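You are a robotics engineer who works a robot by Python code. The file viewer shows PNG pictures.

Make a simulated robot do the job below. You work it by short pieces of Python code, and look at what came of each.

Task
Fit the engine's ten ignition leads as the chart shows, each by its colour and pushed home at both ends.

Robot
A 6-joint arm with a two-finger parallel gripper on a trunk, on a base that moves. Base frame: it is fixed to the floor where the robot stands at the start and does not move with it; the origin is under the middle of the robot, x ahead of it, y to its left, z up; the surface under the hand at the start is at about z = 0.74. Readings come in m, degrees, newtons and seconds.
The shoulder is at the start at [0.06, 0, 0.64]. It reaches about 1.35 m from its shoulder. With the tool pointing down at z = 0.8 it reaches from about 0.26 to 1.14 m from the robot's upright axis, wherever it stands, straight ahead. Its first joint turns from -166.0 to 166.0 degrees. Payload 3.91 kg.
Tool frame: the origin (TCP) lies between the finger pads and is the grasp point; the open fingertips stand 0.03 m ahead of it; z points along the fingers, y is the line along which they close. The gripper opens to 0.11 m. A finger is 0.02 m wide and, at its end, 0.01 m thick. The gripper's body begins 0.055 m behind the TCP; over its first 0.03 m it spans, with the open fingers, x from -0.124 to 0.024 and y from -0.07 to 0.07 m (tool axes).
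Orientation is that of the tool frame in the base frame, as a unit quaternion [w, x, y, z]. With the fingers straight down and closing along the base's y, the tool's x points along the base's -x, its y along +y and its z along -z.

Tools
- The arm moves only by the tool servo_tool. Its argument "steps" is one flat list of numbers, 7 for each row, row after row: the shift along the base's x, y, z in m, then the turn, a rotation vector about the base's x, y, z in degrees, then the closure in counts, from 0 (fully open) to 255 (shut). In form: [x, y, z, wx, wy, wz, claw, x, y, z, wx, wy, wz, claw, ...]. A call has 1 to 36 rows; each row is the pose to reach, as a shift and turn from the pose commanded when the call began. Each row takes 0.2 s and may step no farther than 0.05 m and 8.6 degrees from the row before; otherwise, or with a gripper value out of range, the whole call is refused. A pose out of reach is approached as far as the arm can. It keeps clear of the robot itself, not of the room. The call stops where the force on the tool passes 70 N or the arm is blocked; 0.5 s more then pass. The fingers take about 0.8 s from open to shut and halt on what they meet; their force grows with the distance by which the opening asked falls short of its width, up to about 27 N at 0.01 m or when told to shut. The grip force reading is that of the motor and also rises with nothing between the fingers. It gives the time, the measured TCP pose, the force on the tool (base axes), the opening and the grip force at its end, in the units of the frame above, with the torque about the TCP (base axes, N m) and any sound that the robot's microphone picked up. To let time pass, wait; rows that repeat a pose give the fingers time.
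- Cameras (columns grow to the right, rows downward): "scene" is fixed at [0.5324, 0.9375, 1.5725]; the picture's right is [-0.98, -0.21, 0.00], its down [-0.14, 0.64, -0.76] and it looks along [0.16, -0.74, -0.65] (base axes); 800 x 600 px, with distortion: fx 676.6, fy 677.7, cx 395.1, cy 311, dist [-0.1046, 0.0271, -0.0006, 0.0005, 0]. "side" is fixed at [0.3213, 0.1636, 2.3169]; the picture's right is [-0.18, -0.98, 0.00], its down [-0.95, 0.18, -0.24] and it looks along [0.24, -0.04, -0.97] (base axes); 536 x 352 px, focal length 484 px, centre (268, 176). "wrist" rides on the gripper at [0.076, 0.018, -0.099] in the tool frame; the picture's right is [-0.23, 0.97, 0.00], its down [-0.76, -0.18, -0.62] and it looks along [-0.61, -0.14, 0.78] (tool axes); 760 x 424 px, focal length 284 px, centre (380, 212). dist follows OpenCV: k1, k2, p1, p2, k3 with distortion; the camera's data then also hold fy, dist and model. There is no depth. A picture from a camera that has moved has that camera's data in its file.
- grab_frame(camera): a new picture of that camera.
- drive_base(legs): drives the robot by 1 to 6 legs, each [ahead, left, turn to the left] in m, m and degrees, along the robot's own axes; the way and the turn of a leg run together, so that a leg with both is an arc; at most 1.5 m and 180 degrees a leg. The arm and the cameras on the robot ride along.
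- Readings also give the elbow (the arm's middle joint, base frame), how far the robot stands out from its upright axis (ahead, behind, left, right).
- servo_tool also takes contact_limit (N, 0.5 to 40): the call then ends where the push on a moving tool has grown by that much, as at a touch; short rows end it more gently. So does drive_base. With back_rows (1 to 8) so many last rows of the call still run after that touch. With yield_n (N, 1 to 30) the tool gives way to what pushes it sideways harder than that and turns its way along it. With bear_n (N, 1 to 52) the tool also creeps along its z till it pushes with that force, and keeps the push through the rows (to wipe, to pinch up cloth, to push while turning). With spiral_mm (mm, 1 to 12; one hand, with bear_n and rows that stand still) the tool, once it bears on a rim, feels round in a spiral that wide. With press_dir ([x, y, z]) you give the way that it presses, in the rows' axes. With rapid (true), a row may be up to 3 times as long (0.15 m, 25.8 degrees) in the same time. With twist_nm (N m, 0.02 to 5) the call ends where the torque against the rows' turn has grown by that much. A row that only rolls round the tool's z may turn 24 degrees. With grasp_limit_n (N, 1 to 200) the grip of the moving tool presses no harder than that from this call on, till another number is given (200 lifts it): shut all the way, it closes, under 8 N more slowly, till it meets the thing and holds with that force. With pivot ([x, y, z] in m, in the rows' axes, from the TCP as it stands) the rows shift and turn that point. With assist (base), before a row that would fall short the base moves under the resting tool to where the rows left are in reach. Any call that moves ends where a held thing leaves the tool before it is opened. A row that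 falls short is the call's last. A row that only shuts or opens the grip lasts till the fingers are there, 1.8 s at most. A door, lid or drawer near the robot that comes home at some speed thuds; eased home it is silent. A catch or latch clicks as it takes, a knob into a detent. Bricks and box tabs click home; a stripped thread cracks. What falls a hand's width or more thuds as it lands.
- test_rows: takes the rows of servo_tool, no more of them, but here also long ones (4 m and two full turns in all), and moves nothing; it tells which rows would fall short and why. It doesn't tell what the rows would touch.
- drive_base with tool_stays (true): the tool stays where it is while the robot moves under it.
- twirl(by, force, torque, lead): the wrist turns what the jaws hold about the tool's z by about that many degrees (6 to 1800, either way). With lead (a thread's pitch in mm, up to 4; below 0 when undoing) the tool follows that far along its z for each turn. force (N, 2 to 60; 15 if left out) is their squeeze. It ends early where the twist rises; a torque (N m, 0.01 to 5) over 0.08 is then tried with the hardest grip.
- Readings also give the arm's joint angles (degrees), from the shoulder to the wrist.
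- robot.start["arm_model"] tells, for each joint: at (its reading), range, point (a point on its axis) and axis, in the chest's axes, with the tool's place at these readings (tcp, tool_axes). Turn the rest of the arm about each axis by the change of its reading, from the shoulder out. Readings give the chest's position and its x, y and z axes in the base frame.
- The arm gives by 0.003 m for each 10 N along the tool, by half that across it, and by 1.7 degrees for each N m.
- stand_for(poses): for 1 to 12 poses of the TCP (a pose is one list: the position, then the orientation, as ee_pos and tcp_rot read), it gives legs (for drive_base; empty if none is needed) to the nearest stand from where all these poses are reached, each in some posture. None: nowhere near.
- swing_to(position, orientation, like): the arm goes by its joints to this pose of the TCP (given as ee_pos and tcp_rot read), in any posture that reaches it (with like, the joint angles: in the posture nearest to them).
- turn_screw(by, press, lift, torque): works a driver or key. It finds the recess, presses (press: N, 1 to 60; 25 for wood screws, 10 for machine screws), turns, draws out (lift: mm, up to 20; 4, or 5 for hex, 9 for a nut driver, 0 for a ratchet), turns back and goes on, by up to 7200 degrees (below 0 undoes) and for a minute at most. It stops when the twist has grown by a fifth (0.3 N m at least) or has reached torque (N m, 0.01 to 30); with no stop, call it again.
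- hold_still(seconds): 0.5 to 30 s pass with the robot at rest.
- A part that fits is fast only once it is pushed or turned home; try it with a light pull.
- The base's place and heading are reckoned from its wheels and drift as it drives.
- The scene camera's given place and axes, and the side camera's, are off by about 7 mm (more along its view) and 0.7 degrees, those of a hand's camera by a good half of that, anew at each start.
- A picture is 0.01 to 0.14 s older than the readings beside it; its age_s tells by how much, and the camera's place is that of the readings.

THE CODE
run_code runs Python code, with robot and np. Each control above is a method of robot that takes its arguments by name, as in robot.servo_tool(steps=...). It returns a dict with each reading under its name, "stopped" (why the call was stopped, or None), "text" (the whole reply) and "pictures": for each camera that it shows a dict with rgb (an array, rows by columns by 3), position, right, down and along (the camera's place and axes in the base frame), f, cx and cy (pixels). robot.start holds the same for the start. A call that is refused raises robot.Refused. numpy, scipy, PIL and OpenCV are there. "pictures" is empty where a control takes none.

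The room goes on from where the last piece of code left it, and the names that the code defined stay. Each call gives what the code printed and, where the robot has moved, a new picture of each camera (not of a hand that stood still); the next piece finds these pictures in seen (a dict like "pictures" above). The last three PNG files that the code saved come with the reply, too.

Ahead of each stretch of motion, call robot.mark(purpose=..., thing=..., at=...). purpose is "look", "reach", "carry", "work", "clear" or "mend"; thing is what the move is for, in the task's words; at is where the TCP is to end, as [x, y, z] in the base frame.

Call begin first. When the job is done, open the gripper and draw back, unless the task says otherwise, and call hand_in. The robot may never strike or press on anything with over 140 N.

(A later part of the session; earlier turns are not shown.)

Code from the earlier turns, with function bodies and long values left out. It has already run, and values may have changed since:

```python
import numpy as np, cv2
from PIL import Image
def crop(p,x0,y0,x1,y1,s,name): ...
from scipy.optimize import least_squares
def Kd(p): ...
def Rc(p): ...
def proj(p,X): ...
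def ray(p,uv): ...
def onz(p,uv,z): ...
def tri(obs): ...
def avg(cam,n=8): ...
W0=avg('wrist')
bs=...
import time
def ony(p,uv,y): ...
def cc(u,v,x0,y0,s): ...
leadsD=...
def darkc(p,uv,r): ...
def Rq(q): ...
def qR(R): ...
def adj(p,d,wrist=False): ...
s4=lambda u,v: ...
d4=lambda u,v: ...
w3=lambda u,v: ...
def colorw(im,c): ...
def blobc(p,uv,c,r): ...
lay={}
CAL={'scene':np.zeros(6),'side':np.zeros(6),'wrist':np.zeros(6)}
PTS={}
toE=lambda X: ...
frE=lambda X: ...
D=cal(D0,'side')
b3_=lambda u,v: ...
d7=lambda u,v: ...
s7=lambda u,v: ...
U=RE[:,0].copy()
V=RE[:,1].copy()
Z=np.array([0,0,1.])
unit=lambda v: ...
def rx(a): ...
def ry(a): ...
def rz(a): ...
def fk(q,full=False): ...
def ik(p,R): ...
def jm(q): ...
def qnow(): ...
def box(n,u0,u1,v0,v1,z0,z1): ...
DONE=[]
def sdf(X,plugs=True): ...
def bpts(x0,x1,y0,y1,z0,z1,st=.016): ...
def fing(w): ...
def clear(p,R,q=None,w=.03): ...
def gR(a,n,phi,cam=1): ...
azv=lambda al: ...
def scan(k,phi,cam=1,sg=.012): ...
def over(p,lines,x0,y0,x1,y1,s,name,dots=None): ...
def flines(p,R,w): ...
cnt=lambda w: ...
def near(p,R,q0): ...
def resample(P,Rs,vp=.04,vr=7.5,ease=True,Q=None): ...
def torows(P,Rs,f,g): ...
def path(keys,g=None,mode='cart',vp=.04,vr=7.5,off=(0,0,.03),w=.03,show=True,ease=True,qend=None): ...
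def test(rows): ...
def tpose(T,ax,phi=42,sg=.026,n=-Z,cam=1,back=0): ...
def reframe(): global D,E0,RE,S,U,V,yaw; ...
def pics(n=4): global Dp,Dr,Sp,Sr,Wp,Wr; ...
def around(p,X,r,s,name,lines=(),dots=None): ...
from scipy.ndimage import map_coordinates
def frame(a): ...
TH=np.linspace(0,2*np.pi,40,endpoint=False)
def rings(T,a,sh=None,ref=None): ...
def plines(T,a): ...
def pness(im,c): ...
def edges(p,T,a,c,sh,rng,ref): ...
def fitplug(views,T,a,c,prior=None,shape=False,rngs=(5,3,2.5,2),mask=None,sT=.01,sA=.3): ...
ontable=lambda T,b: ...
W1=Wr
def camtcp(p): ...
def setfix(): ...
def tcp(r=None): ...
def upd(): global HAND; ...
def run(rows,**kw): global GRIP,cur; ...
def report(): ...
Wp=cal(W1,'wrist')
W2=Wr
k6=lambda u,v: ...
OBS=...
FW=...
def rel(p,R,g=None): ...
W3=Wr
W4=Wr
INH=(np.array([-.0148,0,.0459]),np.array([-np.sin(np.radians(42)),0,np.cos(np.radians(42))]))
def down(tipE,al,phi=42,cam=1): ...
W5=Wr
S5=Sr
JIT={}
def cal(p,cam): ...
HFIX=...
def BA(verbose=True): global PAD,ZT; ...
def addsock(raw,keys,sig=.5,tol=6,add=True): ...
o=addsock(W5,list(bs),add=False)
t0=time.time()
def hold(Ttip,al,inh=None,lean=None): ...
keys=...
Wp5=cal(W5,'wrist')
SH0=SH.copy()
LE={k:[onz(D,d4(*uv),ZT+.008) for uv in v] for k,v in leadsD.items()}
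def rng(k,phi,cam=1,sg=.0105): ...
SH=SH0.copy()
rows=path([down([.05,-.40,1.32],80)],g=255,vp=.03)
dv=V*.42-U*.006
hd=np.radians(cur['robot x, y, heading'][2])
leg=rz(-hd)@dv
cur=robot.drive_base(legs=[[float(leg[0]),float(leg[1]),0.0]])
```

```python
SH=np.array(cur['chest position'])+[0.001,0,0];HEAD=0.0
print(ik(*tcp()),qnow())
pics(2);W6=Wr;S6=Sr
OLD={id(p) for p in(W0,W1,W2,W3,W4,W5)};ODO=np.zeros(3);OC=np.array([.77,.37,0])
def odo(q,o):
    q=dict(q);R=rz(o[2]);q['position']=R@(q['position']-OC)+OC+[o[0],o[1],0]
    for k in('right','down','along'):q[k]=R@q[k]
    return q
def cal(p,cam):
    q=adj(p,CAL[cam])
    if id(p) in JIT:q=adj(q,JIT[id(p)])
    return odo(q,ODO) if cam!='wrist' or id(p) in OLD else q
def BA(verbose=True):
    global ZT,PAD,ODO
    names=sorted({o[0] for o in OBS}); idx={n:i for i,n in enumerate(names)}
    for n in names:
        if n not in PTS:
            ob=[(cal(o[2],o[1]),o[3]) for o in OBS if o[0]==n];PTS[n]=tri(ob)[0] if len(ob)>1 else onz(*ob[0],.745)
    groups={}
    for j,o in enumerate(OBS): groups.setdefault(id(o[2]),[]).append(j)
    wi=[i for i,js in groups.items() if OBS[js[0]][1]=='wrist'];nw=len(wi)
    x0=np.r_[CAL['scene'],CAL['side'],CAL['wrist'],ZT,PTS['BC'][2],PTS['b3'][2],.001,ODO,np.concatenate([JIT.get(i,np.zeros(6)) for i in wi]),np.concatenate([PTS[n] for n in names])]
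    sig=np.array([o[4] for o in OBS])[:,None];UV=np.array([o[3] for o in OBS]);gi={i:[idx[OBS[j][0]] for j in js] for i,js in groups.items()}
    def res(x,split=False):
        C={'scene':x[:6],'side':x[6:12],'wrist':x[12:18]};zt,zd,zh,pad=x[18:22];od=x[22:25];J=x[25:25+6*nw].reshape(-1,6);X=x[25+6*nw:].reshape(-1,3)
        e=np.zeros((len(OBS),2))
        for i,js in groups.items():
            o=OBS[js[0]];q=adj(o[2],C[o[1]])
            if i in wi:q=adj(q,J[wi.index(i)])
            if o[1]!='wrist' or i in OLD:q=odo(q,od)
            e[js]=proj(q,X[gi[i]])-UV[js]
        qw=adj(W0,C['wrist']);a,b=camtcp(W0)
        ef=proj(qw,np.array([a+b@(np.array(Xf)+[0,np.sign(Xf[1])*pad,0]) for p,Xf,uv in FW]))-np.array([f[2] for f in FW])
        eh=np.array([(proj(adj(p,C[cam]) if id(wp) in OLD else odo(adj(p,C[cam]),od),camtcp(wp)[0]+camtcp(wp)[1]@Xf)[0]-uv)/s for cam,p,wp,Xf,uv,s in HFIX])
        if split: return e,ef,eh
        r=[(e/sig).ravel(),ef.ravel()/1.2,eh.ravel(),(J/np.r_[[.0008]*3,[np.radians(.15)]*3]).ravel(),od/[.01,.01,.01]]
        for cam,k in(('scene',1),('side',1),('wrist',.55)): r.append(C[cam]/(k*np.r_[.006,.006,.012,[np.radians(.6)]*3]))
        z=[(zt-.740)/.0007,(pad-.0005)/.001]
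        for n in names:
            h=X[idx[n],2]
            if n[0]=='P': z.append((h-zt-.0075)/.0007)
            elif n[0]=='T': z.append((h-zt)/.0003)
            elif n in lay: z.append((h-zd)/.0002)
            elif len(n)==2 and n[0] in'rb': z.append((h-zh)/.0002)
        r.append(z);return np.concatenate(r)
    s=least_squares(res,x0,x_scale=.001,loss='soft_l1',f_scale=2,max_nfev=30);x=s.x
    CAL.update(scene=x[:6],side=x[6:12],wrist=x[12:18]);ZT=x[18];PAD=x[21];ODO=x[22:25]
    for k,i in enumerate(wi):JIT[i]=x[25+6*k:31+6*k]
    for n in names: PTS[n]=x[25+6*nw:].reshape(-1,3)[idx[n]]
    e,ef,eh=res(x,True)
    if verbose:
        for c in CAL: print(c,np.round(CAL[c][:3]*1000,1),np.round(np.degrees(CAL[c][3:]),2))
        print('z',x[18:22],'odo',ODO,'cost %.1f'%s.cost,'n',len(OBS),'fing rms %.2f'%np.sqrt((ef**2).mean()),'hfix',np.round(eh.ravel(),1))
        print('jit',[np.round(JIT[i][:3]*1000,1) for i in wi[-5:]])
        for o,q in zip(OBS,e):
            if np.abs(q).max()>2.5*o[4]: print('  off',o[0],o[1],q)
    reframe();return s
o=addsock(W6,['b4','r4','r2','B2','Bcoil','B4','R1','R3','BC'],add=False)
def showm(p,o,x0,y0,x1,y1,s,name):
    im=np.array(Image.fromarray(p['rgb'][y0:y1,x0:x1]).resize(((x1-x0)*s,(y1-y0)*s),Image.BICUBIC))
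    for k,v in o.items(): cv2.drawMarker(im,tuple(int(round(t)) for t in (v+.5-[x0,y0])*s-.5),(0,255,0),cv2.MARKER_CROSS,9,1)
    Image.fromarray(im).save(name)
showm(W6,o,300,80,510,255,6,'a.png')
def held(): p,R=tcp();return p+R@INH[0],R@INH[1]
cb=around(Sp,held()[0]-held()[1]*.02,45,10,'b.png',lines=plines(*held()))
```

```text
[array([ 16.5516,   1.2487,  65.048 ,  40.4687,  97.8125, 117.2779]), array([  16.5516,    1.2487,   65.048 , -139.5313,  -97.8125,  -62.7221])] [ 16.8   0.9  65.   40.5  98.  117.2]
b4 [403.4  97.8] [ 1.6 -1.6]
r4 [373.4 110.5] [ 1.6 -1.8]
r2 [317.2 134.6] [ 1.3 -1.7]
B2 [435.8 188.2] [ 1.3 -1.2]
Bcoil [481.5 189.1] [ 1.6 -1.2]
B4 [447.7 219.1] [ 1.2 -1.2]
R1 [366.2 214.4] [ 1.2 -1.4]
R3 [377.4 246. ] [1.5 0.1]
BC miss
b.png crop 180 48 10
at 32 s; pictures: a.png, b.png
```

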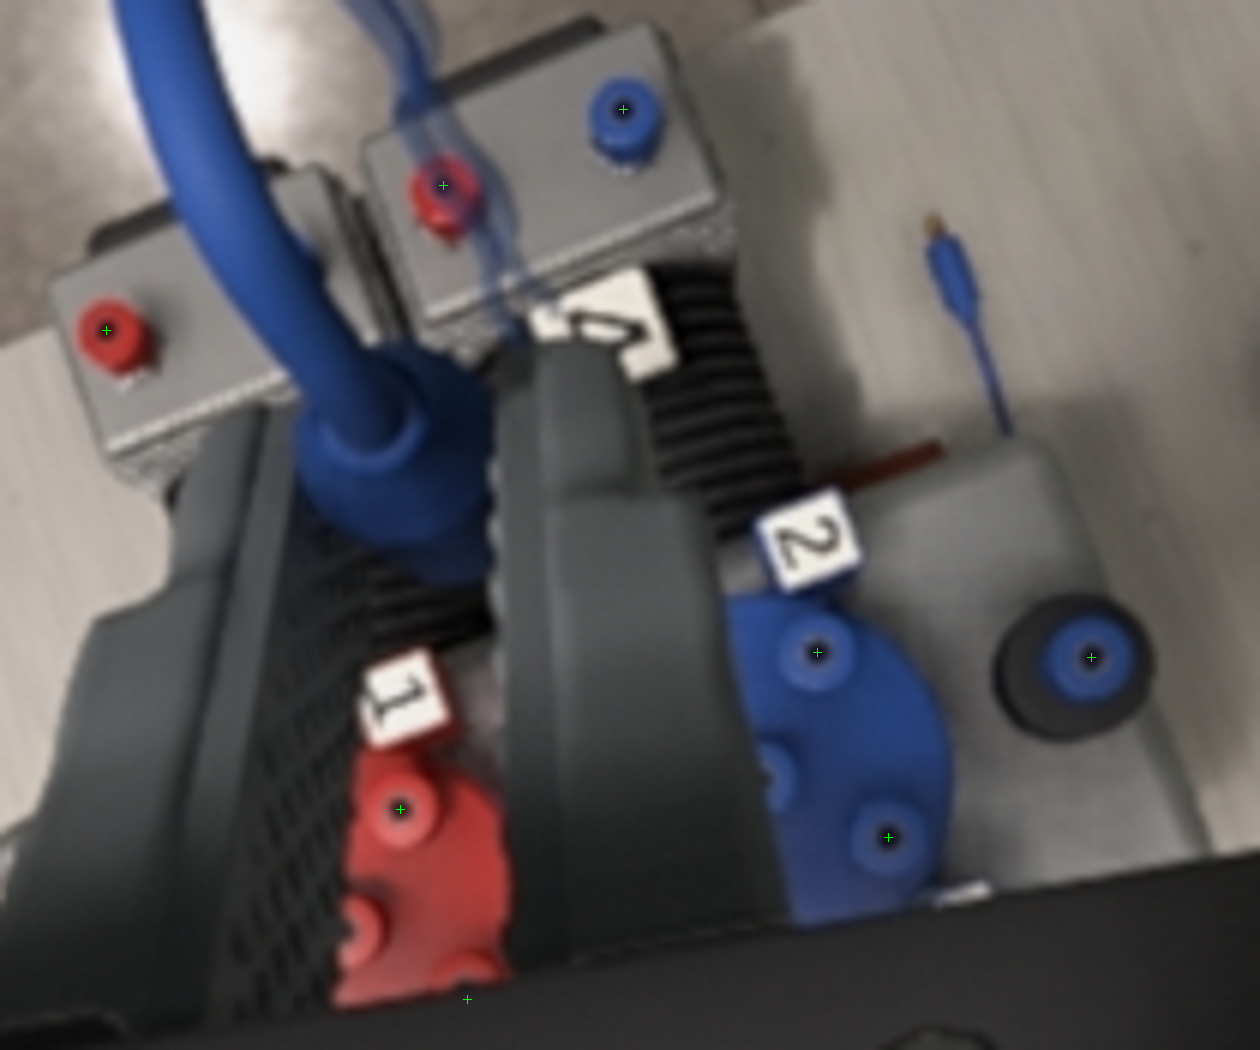

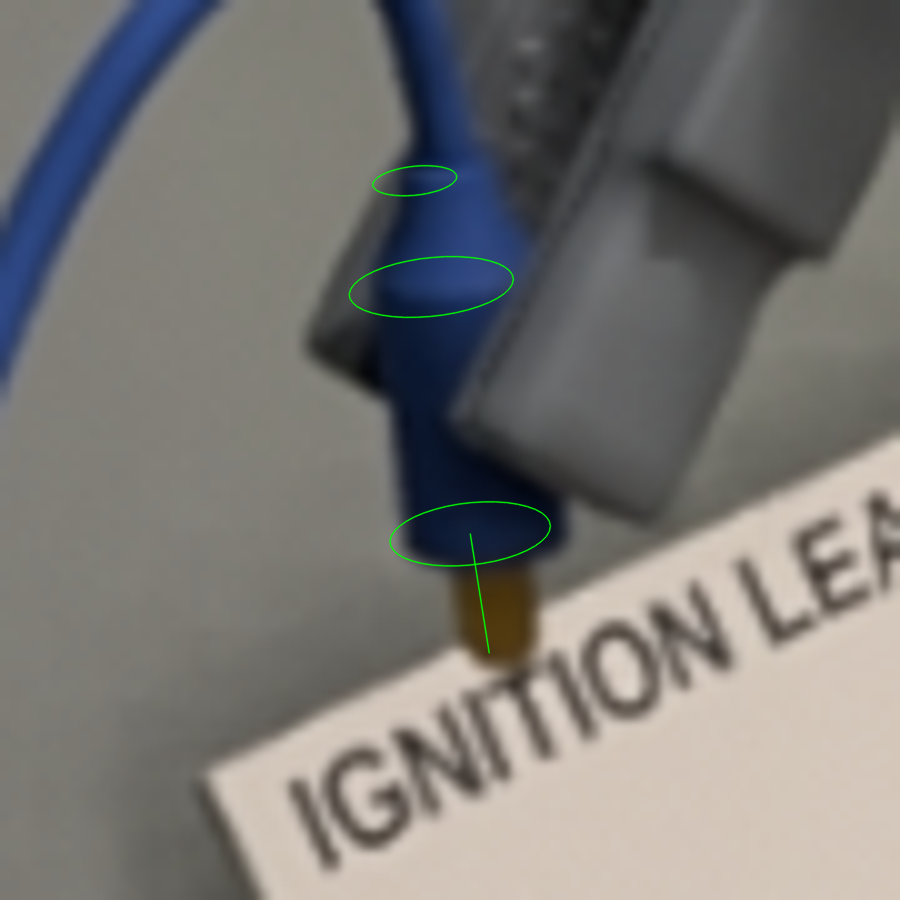

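```python
for k in('b4','r2','B2','Bcoil','B4','R1'):OBS.append((k,'wrist',W6,o[k],.4))
def inhand(sleeve=None,bottom=None,base=None,sc=None,wp=None,sa=.001):
    """sleeve: pixel of the sleeve's end centre; bottom: lowest row of the shoulder's outline (wrist picture); sc: [(picture,s,uv)]"""
    t0,a0=INH if base is None else base;wp=Wp if wp is None else wp;p,R=tcp();n0=np.cross([0,1,0],a0);G=t0-a0*.028
    wq=adj(Wr,CAL['wrist']);p,R=camtcp(Wr)
    def un(x): a=unit(a0+n0*x[2]);return G+n0*x[0]+a0*x[1]+a*.028,a
    def res(x):
        t,a=un(x);T,A=p+R@t,R@a;r=[x[0]/.003,x[1]/sa,x[2]/.1,x[3]/.0012,x[4]/.0012,x[5]/.0012]
        if sleeve is not None:r+=list((proj(wq,T-A*.046)[0]-sleeve)/[1.5,.6])
        if bottom is not None:r.append((proj(wq,rings(T,A)[:40])[:,1].max()-bottom)/.4)
        for q,s,uv in sc or []: r+=list((proj(q,T-A*s+x[3:6])[0]-uv)/.4)
        return np.array(r)
    s=least_squares(res,np.zeros(6),x_scale=[.001,.001,.03,.001,.001,.001]);t,a=un(s.x)
    print('inhand d',np.round(s.x[:2]*1000,1),'tilt %.1f'%np.degrees(s.x[2]),'scene off',np.round(s.x[3:]*1000,1),'res',np.round(s.fun[6:],1),t,a);return t,a
INH=inhand(cc(372,410,300,80,6),cc(0,582,300,80,6)[1],sc=[(Sp,.046,cb(446,178)),(Sp,.012,cb(488,538)),(Sp,0,cb(503,658))])
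HFIX[0]=('scene',S5,W5,INH[0]-INH[1]*.012,cc(481,434,328,0,8),.8);HFIX.append(('scene',S6,W6,INH[0]-INH[1]*.012,cb(488,538),1.2))
BA()
keys=[hold(frE([0,.20,1.28]),105),hold(frE([-.04,.275,1.17]),120),hold(frE([-.025,.21,1.10]),120),hold(frE([.055,.085,1.03]),120),hold(PTS['B2']+Z*.03-azv(120)*.012,120)]
rows=path(keys,g=255,vp=.03,vr=6);test(rows)
```

```text
inhand d [ 0.2 -0.2] tilt 1.7 scene off [-2.  -0.7 -0.4] res [ 0.2  0.7 -0.3 -0.9  0.7  0.1 -0.4  0.3 -0.3] [-0.0139  0.      0.0464] [-0.6473  0.      0.7622]
scene [ 2.8  0.4 13.8] [-0.62  0.28  0.09]
side [ 0.5 -1.9  2.7] [-0.59 -0.27 -0.  ]
wrist [3.9 7.3 2.5] [ 0.11  0.07 -0.4 ]
z [0.7403 0.9443 0.9145 0.001 ] odo [ 0.0022 -0.0002 -0.0034] cost 27.6 n 114 fing rms 0.88 hfix [ 0.2  0.4 -0.7  0.1  0.2  0. ]
jit [array([0.4, 0.5, 0. ]), array([-0.2, -1.1, -0.2]), array([-0.1,  0. ,  0.6]), array([ 0. ,  0.1, -0.2]), array([-0. ,  0.1,  0.1])]
E0 [0.7704 0.3687 0.    ] -22.448883917839296
rows 25 joint margin 12 min|J6| 95 end [16. 11. 88. 37. 98. 66.] hand 0.071 copper/post @97% fingers 0.046 BC @100%
every row is in reach
at 35 s; pictures: scene, wrist, side
```

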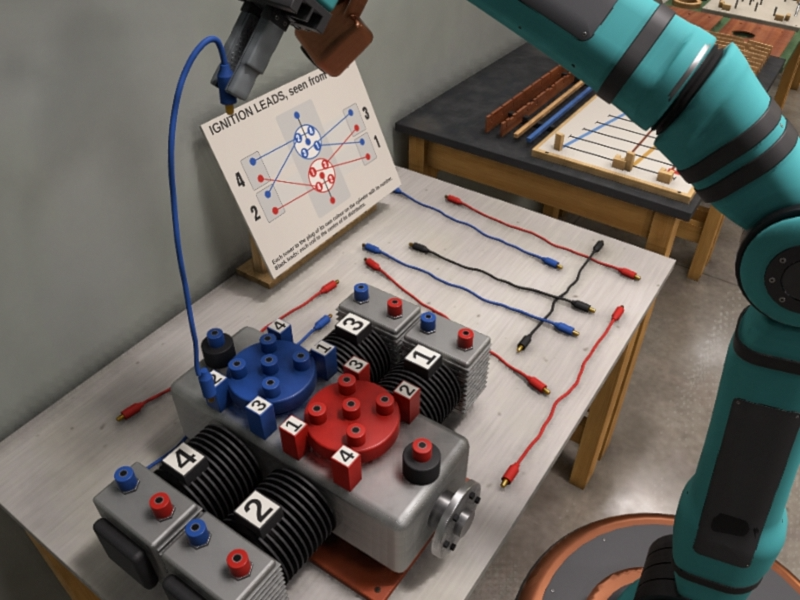

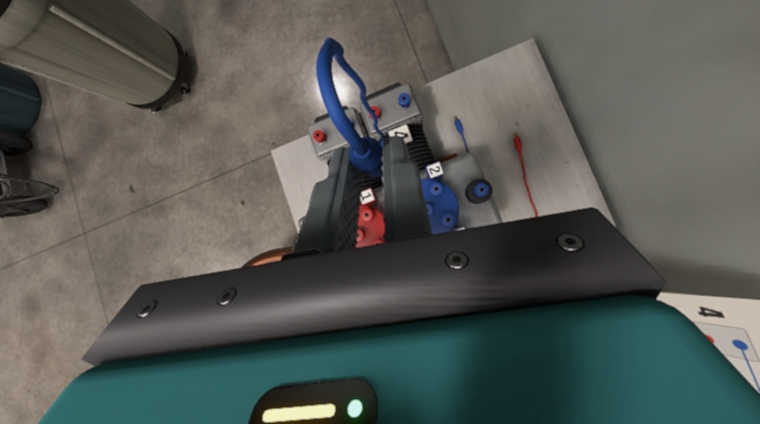

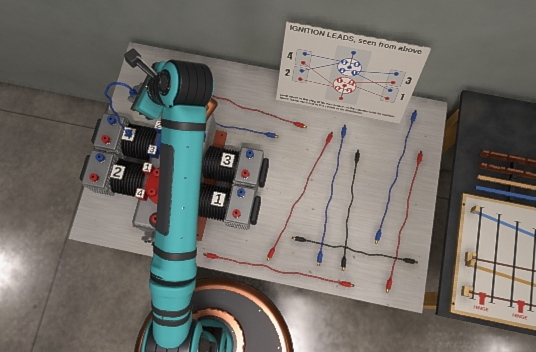

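```python
keys=[hold(frE([0,.21,1.28]),105),hold(frE([-.05,.29,1.17]),120),hold(frE([-.035,.22,1.10]),120),hold(frE([.055,.085,1.025]),120),hold(PTS['B2']+Z*.018,120)]
rows=path(keys,g=255,vp=.03,vr=6)
robot.mark(purpose='carry',thing='blue ignition lead to blue tower 2',at=[float(x) for x in hold(PTS['B2']-Z*.012,120)[0]])
run(rows);pics(3)
o=addsock(Wr,list(bs),add=False);showm(Wr,o,130,0,630,280,3,'a.png')
cb=around(Sp,held()[0],45,10,'b.png',lines=plines(*held()),dots=[PTS[k] for k in bs])
```

```text
rows 26 joint margin 13 min|J6| 94 end [15. 11. 90. 37. 96. 66.] hand 0.055 copper/post @100% fingers 0.033 BC @100%
t 41.2 tip(E) [0.0979 0.0292 0.9841] F [0.2, -0.3, 0.0] T [0.01, 0.0, 0.0] w 0.0146 gf 26.7 q [15.2 10.2 89.6 36.9 96.7 66. ] stopped None []
   miss mm [ 0.4 -0.6  0.2] deg [0.1 0.1 0.3] cam-reading [ 1.7 -0.3 -0.8  0.1 -0.   0. ]
B4 miss
B2 [377.7 166.8] [-4.5 -3.8]
BC miss
B1 miss
B3 [302.4 144.8] [0.6 1.5]
Bcoil miss
R3 [184.3 190.7] [1.4 2.2]
R1 [209.  113.6] [0.8 2.1]
RC [164.1 140.2] [1.8 2.1]
R2 [120.2 167.9] [1.5 4.7]
R4 [143.4  91.3] [1.  2.1]
Rcoil miss
b1 miss
r1 [ 87.6 369.7] [ 3.8 -0.2]
b.png crop 189 308 10
at 41 s; pictures: scene, wrist, side, a.png, b.png
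```

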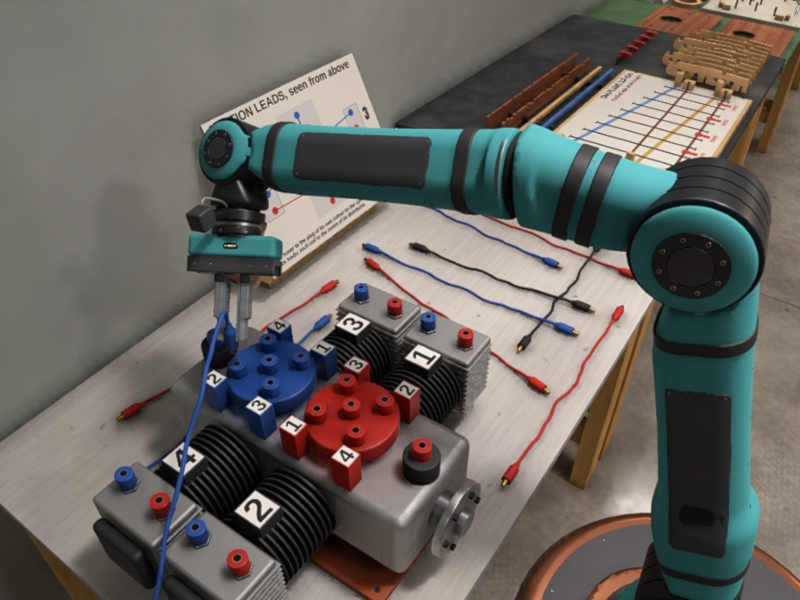

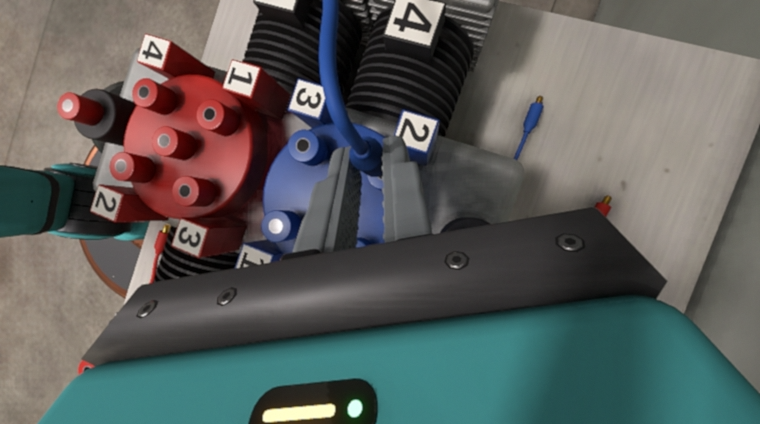

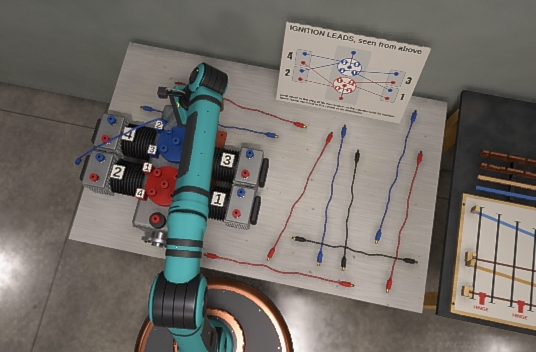

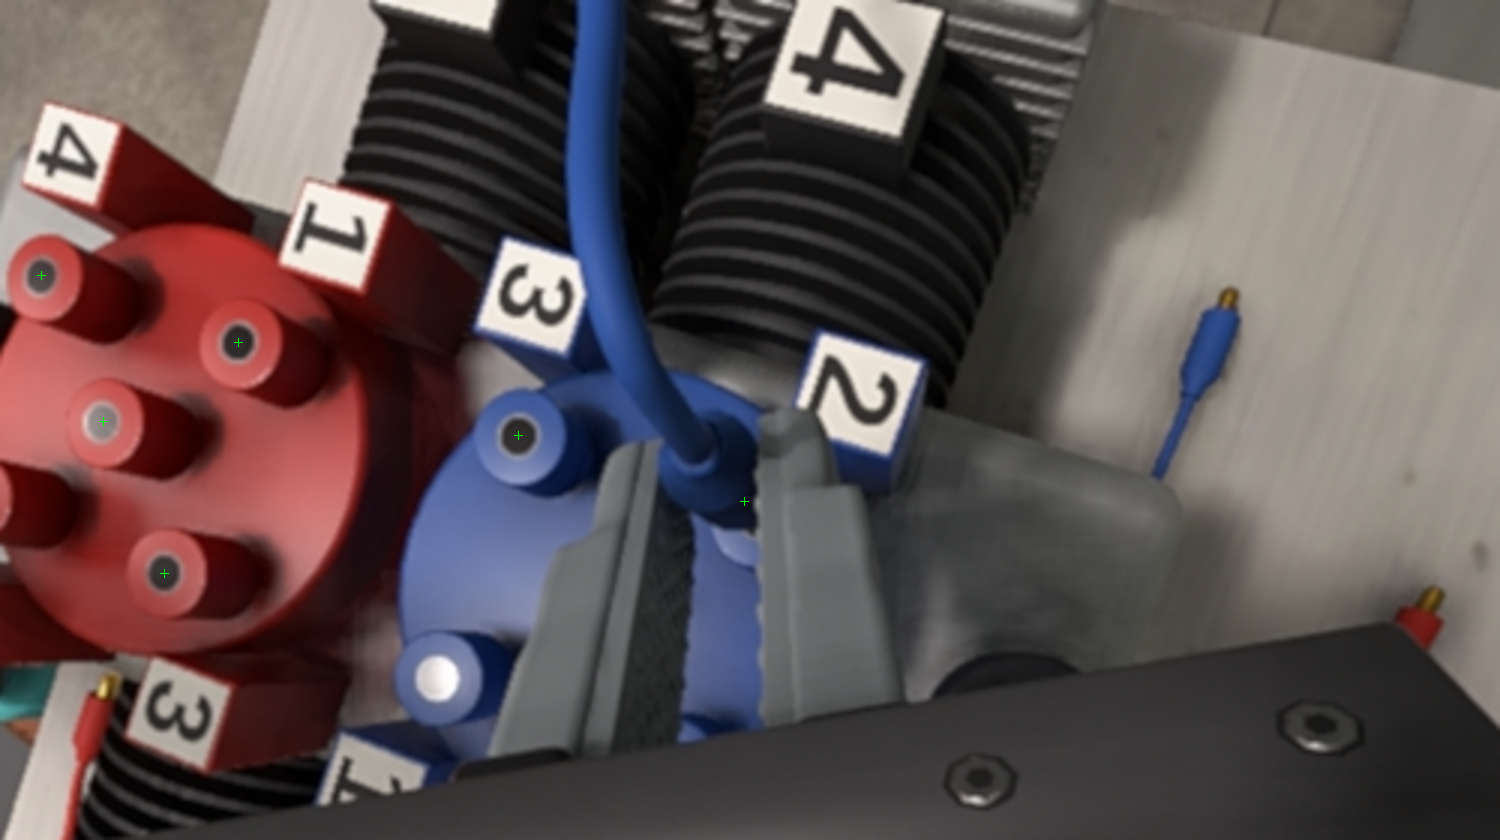

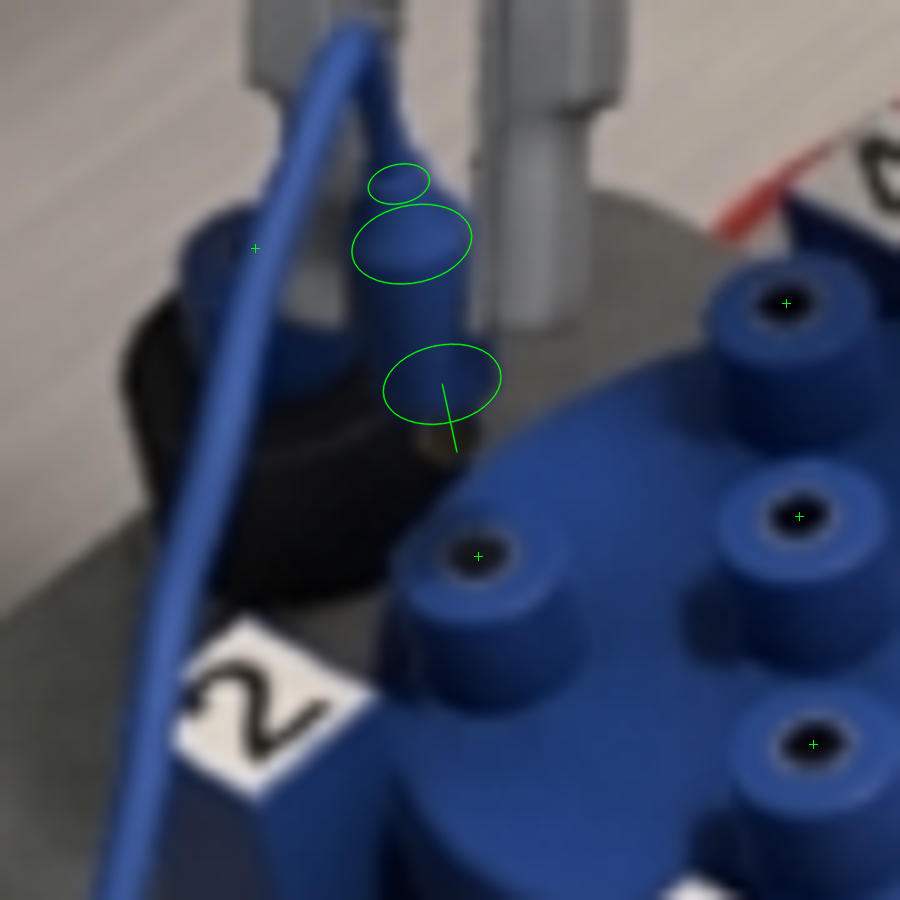

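```python
def ringc(raw,k,p,u=None):
    c=k[0].lower();im=raw['rgb'].astype(float);w=pness(im,c)
    u0=proj(p,PTS[k])[0];u=u0.copy() if u is None else np.array(u,float)
    def circ(r): return proj(p,PTS[k]+r*np.c_[np.cos(TH),np.sin(TH),0*TH])-u0
    ci,co,cm=circ(.003),circ(.008),circ(.0068);best=None
    def samp(c_,u): return map_coordinates(w,[c_[:,1]+u[1],c_[:,0]+u[0]],order=1,mode='nearest')
    for dx in np.arange(-6,6.1,.5):
        for dy in np.arange(-6,6.1,.5):
            v=u+[dx,dy];sc=np.percentile(samp(co,v),10)-np.percentile(samp(ci,v),90)
            if best is None or sc>best[0]:best=(sc,v)
    sc,v=best
    if sc<20:return None
    for it in range(4):
        pts=[];rs=np.linspace(.0025,.008,23)
        pr=np.array([samp(circ(r),v) for r in rs]);lo=pr[:4].mean(0);hi=pr[-3:].mean(0)
        t=np.clip((hi-pr)/np.maximum(hi-lo,5),0,1).sum(0)*(rs[1]-rs[0])+rs[0]
        A=np.c_[np.ones(40),np.cos(TH),np.sin(TH)];s=least_squares(lambda x:(A@x-t)/.0002,[.005,0,0],loss='soft_l1').x
        v=v+proj(p,PTS[k]+[s[1],s[2],0])[0]-u0
    if np.std(t-A@s)>.0005:return None
    return v
def socks(raw,keys=None):
    p=cal(raw,'wrist');out={}
    for k in keys or bs:
        u=proj(p,PTS[k])[0]
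        if k in DONE or (PTS[k]-p['position'])@p['along']<.03 or not(14<u[0]<746 and 14<u[1]<410):continue
        v=ringc(raw,k,p)
        if v is not None: out[k]=v
    print({k:np.round(v-proj(p,PTS[k])[0],1).tolist() for k,v in out.items()});return out
W7=Wr;o=socks(W7)
for k,v in o.items():OBS.append((k,'wrist',W7,v,.4))
BA()
def truehand(raw):
    """TCP pose with the picture's own fitted pose error taken out"""
    q=adj(raw,CAL['wrist']);q2=cal(raw,'wrist');p,R=camtcp(raw);dR=Rc(q2).T@Rc(q)
    return q2['position']+dR@(p-q['position']),dR@R
HAND=truehand(W7);T,A=held();print('pin - socket',(T-PTS['B2'])*1000,A)
Sp=cal(Sr,'scene');print(proj(Sp,T),cb(450,445),proj(Sp,T-A*.012),cb(438,380))
crop(Dr,65,110,145,190,11,'a.png')
```

```text
{'B1': [1.3, 1.4], 'B3': [0.5, 1.3], 'R3': [1.4, 1.9], 'R1': [0.8, 2.1], 'RC': [1.1, 2.2], 'R2': [1.5, 2.3], 'R4': [0.8, 2.4], 'Rcoil': [1.4, 2.7]}
scene [ 2.7  0.6 13.9] [-0.63  0.28  0.09]
side [ 0.4 -1.9  2.7] [-0.59 -0.27 -0.  ]
wrist [3.9 7.3 2.4] [ 0.13  0.08 -0.41]
z [0.7402 0.9441 0.9144 0.0011] odo [ 0.0024 -0.001  -0.0009] cost 28.6 n 122 fing rms 0.88 hfix [ 0.2  0.3 -0.7  0.1  0.1  0.1]
jit [array([-0.2, -1.1, -0.2]), array([-0.1, -0. ,  0.7]), array([ 0.1,  0.1, -0.1]), array([0.1, 0.1, 0.1]), array([-0.1, -0.2, -0.3])]
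E0 [0.7706 0.3679 0.    ] -22.302466599056714
pin - socket [-0.0444  0.1939 18.7499] [-0.0029  0.0023 -1.    ]
[[234.0755 352.8706]] [233.55 352.05] [[232.584 346.045]] [232.35 345.55]
at 41 s; pictures: a.png
```

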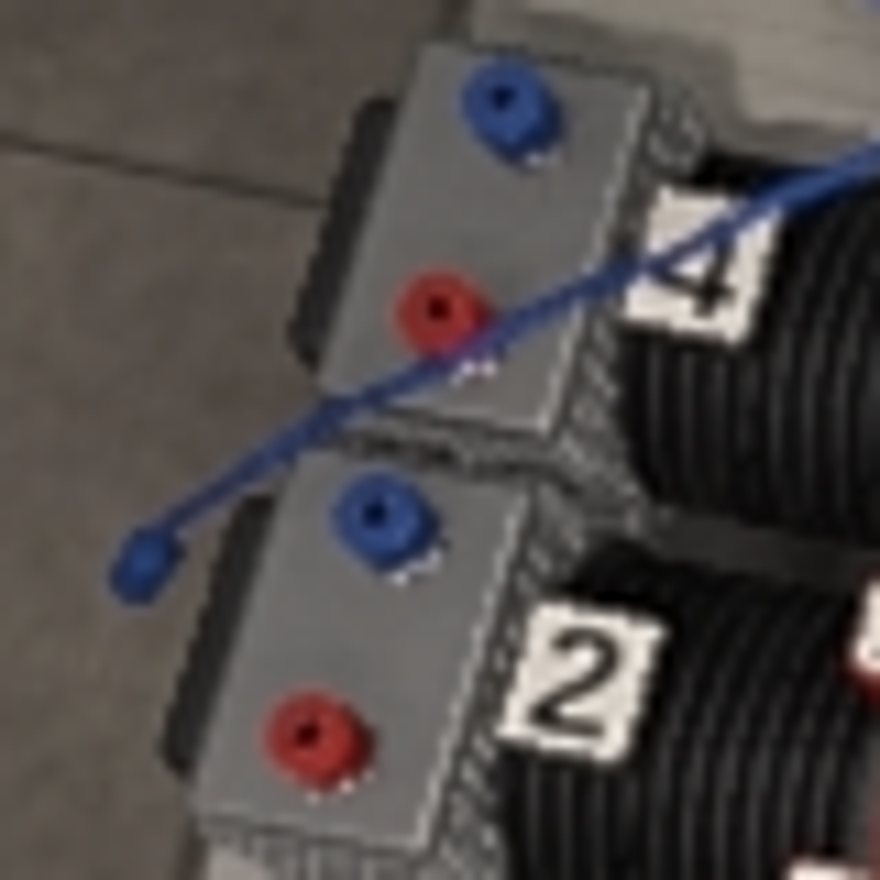

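```python
def depth(k): T,A=held();d=(T-PTS[k])*1000;print('depth %.1f mm, off'%-d[2],np.round(d[:2],1));return -d[2]
pin,Rin=hold(PTS['B2'],120)
robot.mark(purpose='work',thing='press the blue lead home in blue tower 2',at=[float(x) for x in pin-Z*.012])
run([rel(pin+Z*h,Rin) for h in(.013,.008,.004,.001,-.002,-.005,-.008,-.010,-.012,-.014)],contact_limit=5);depth('B2')
pics(3);cb=around(Sp,held()[0],45,10,'b.png',lines=plines(*held()))
```

```text
t 43.3 tip(E) [0.0969 0.03   0.9628] F [-0.3, -1.0, 0.0] T [-0.04, 0.01, 0.03] w 0.0146 gf 27.2 q [15.3 10.4 91.6 36.7 94.9 64.7] stopped stopped in row 7: the force on the tool changed by as much as was asked; the commanded pose now lies on the row's line, as far along as the tool got ["stopped in row 7: the force on the tool changed by as much as was asked; the commanded pose now lies on the row's line, as far along as the tool got"]
   miss mm [-0.5  0.5 11.2] deg [ 0.1  0.1 -0.1] cam-reading [ 1.9  1.  -1.9  0.1  0.  -0.2]
depth 2.8 mm, off [-0.5  0.5]
b.png crop 192 320 10
at 45 s; pictures: scene, wrist, side, b.png
```

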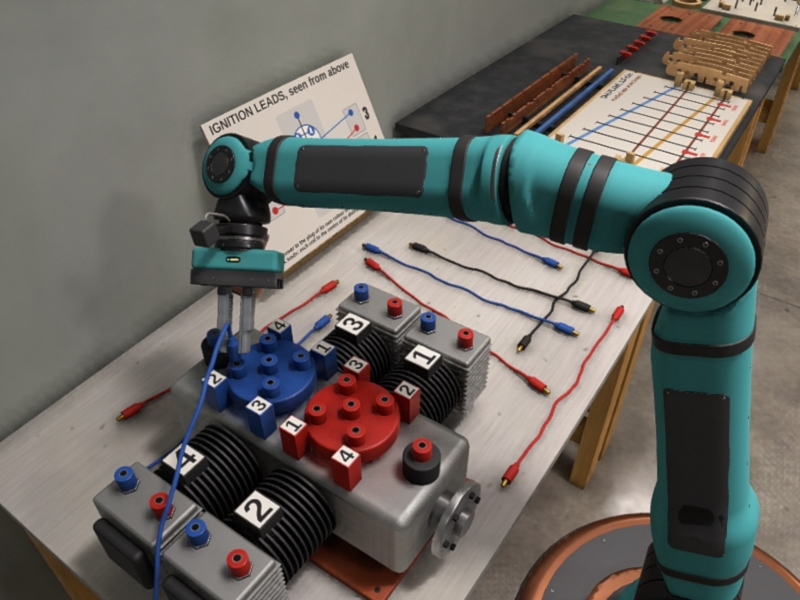

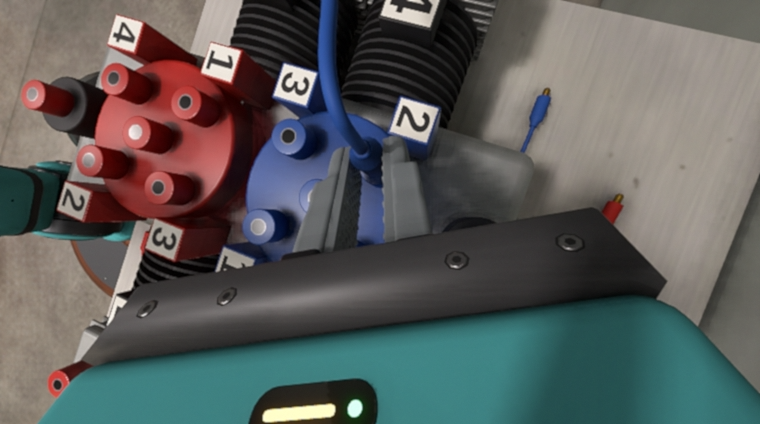

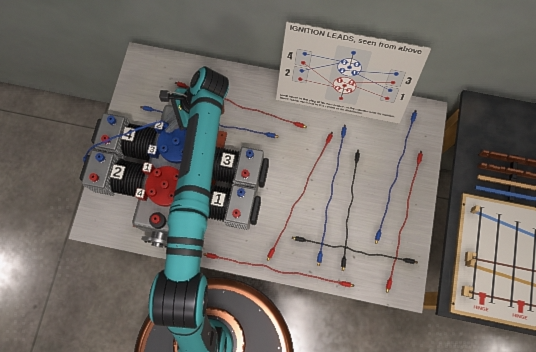

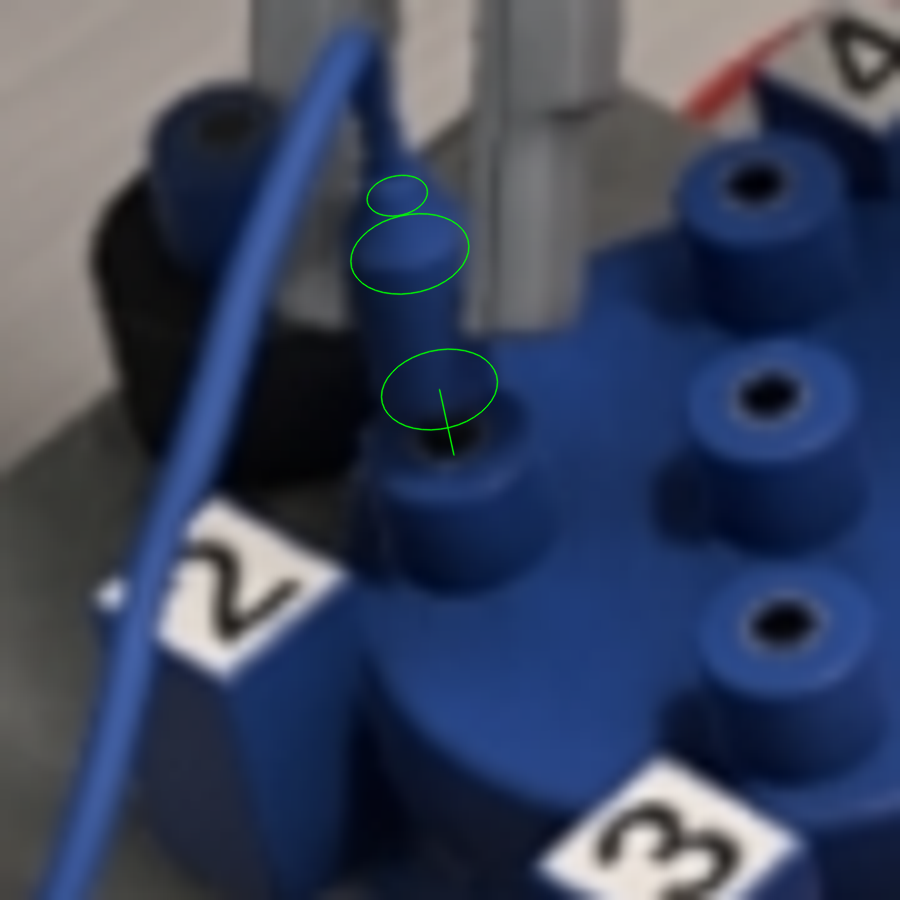

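```python
def locate(raw,keys=None,keep=False):
    """fit this picture's small pose error from the sockets it shows; sets HAND"""
    global HAND
    o=socks(raw,keys);q0=adj(raw,CAL['wrist'])
    if len(o)>=1:
        X=np.array([PTS[k] for k in o]);uv=np.array(list(o.values()))
        s=least_squares(lambda d:np.r_[((proj(adj(q0,d),X)-uv)/.3).ravel(),d/np.r_[[.0009]*3,[np.radians(.15)]*3]],np.zeros(6),x_scale=.001,loss='soft_l1')
        JIT[id(raw)]=s.x;KEEP.append(raw);HAND=truehand(raw);print('pose fix mm',np.round((HAND[0]-camtcp(raw)[0])*1000,1),'res px %.2f'%(np.abs(s.fun[:-6]).max()*.3))
        if keep:
            for k,v in o.items():OBS.append((k,'wrist',raw,v,.4))
    return o
KEEP=[]
locate(Wr);depth('B2')
run([rel(pin+Z*h,Rin) for h in(-.004,-.006,-.008,-.010,-.012,-.014,-.016,-.018)],contact_limit=18);pics(3);locate(Wr);depth('B2')
cb=around(Sp,held()[0],45,10,'b.png',lines=plines(*held()))
```

```text
{'B1': [-0.7, -1.5], 'B3': [-0.6, -1.3], 'R3': [-0.2, -1.6], 'R1': [-0.2, -1.3], 'RC': [-0.1, -1.4], 'R2': [0.2, -1.6], 'R4': [0.0, -1.4], 'Rcoil': [0.4, -1.5], 'r1': [0.5, -3.0]}
pose fix mm [ 0.8 -0.7  0.5] res px 0.29
depth 2.2 mm, off [ 0.2 -0.2]
t 46.7 tip(E) [0.0963 0.0298 0.9532] F [-0.3, -1.3, 12.7] T [0.13, 0.04, 0.02] w 0.0146 gf 26.7 q [15.4 10.5 92.7 37.  93.8 63.6] stopped None ['heard: snap']
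   miss mm [-1.2  0.4  5.5] deg [ 0.5 -0.3 -0. ] cam-reading [-0.4  0.5  0.4  0.2  0.1 -0.1]
{'B1': [-2.2, -1.6], 'B3': [-1.9, -1.9], 'R3': [-2.1, -1.9], 'R1': [-2.1, -2.1], 'RC': [-2.1, -1.9], 'R2': [-2.0, -2.1], 'R4': [-2.1, -2.3], 'r1': [-0.8, -2.4]}
pose fix mm [ 1.  -0.8 -0.4] res px 0.13
depth 12.9 mm, off [ 0.2 -0.1]
b.png crop 193 325 10
at 47 s; pictures: scene, wrist, side, b.png
```

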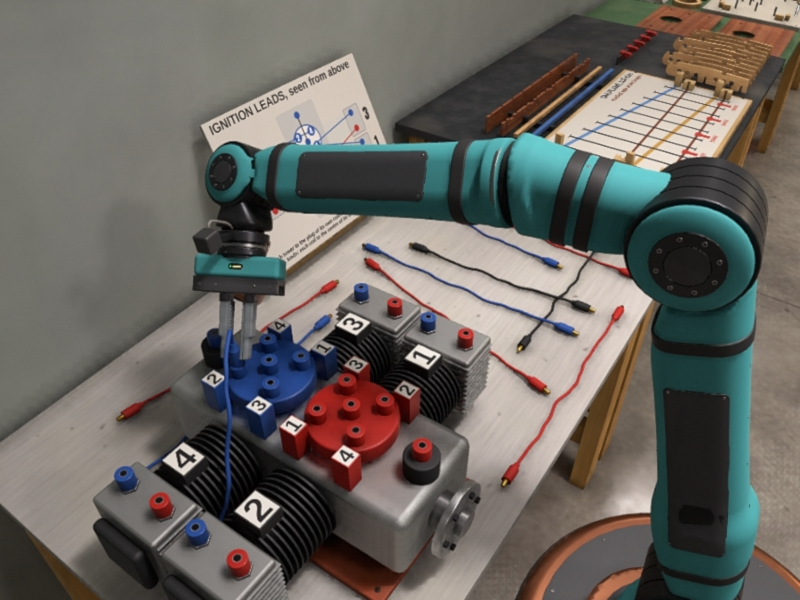

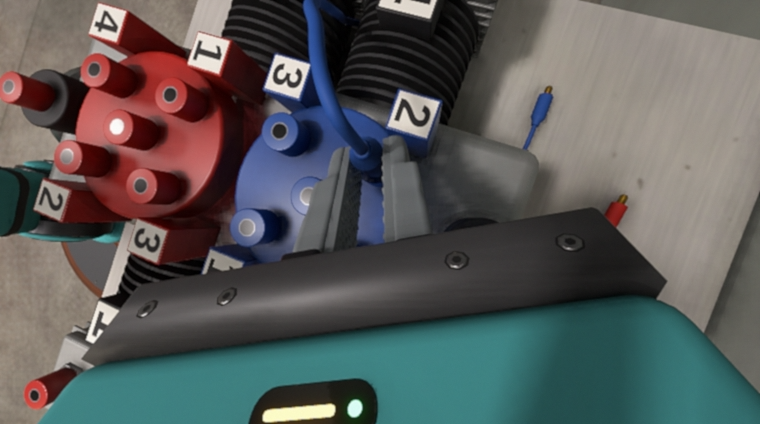

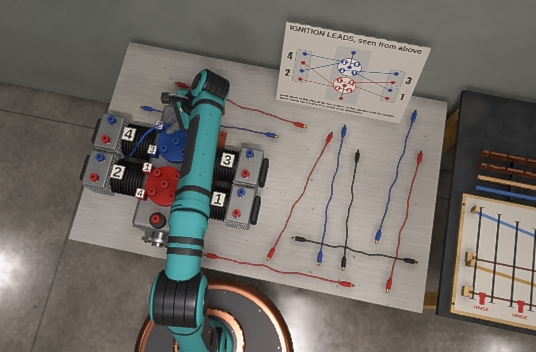

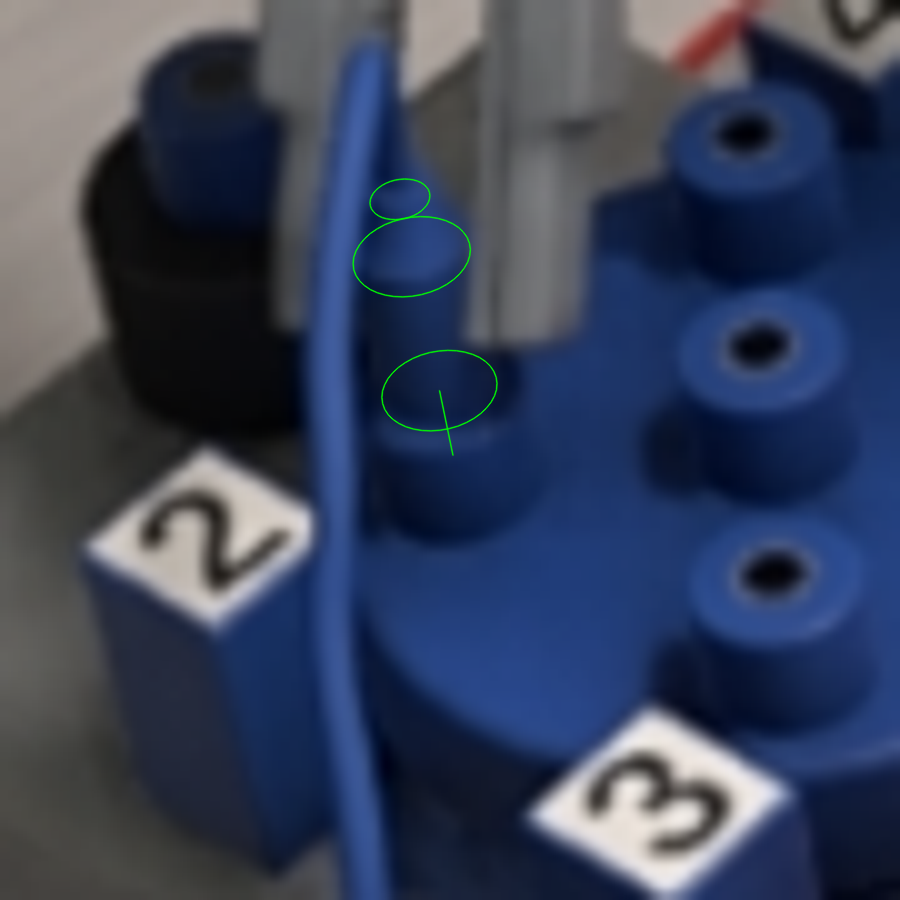

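```python
robot.mark(purpose='work',thing='light pull on the blue lead in blue tower 2',at=[float(x) for x in tcp()[0]+Z*.001])
run([[0,0,.004,0,0,0,255],[0,0,.0072,0,0,0,255],[0,0,.0072,0,0,0,255]])
pics(4);locate(Wr);depth('B2')
crop(Sr,90,400,330,600,5,'a.png');crop(Dr,70,110,180,200,11,'b.png');crop(Wr,260,0,420,110,7,'c.png')
```

```text
t 48.0 tip(E) [0.0966 0.0289 0.953 ] F [0.6, -2.2, -4.7] T [-0.21, -0.03, -0.01] w 0.0146 gf 26.3 q [15.2 10.4 92.7 36.6 93.7 63.9] stopped None []
   miss mm [-1.2  0.  -6.8] deg [-0.5 -0.1 -0.1] cam-reading [-0.5 -0.6  0.1 -0.1 -0.  -0.1]
{'B1': [-2.0, 0.5], 'B3': [-1.8, 0.5], 'R3': [-1.4, 0.3], 'R1': [-1.2, 0.5], 'RC': [-1.0, 0.5], 'R2': [-0.7, 0.3], 'R4': [-0.7, 0.6], 'r1': [-0.5, -0.5]}
pose fix mm [ 1.3  0.2 -0.1] res px 0.19
depth 12.7 mm, off [ 0.2 -0.2]
at 48 s; pictures: scene, wrist, side, a.png, b.png, c.png
```

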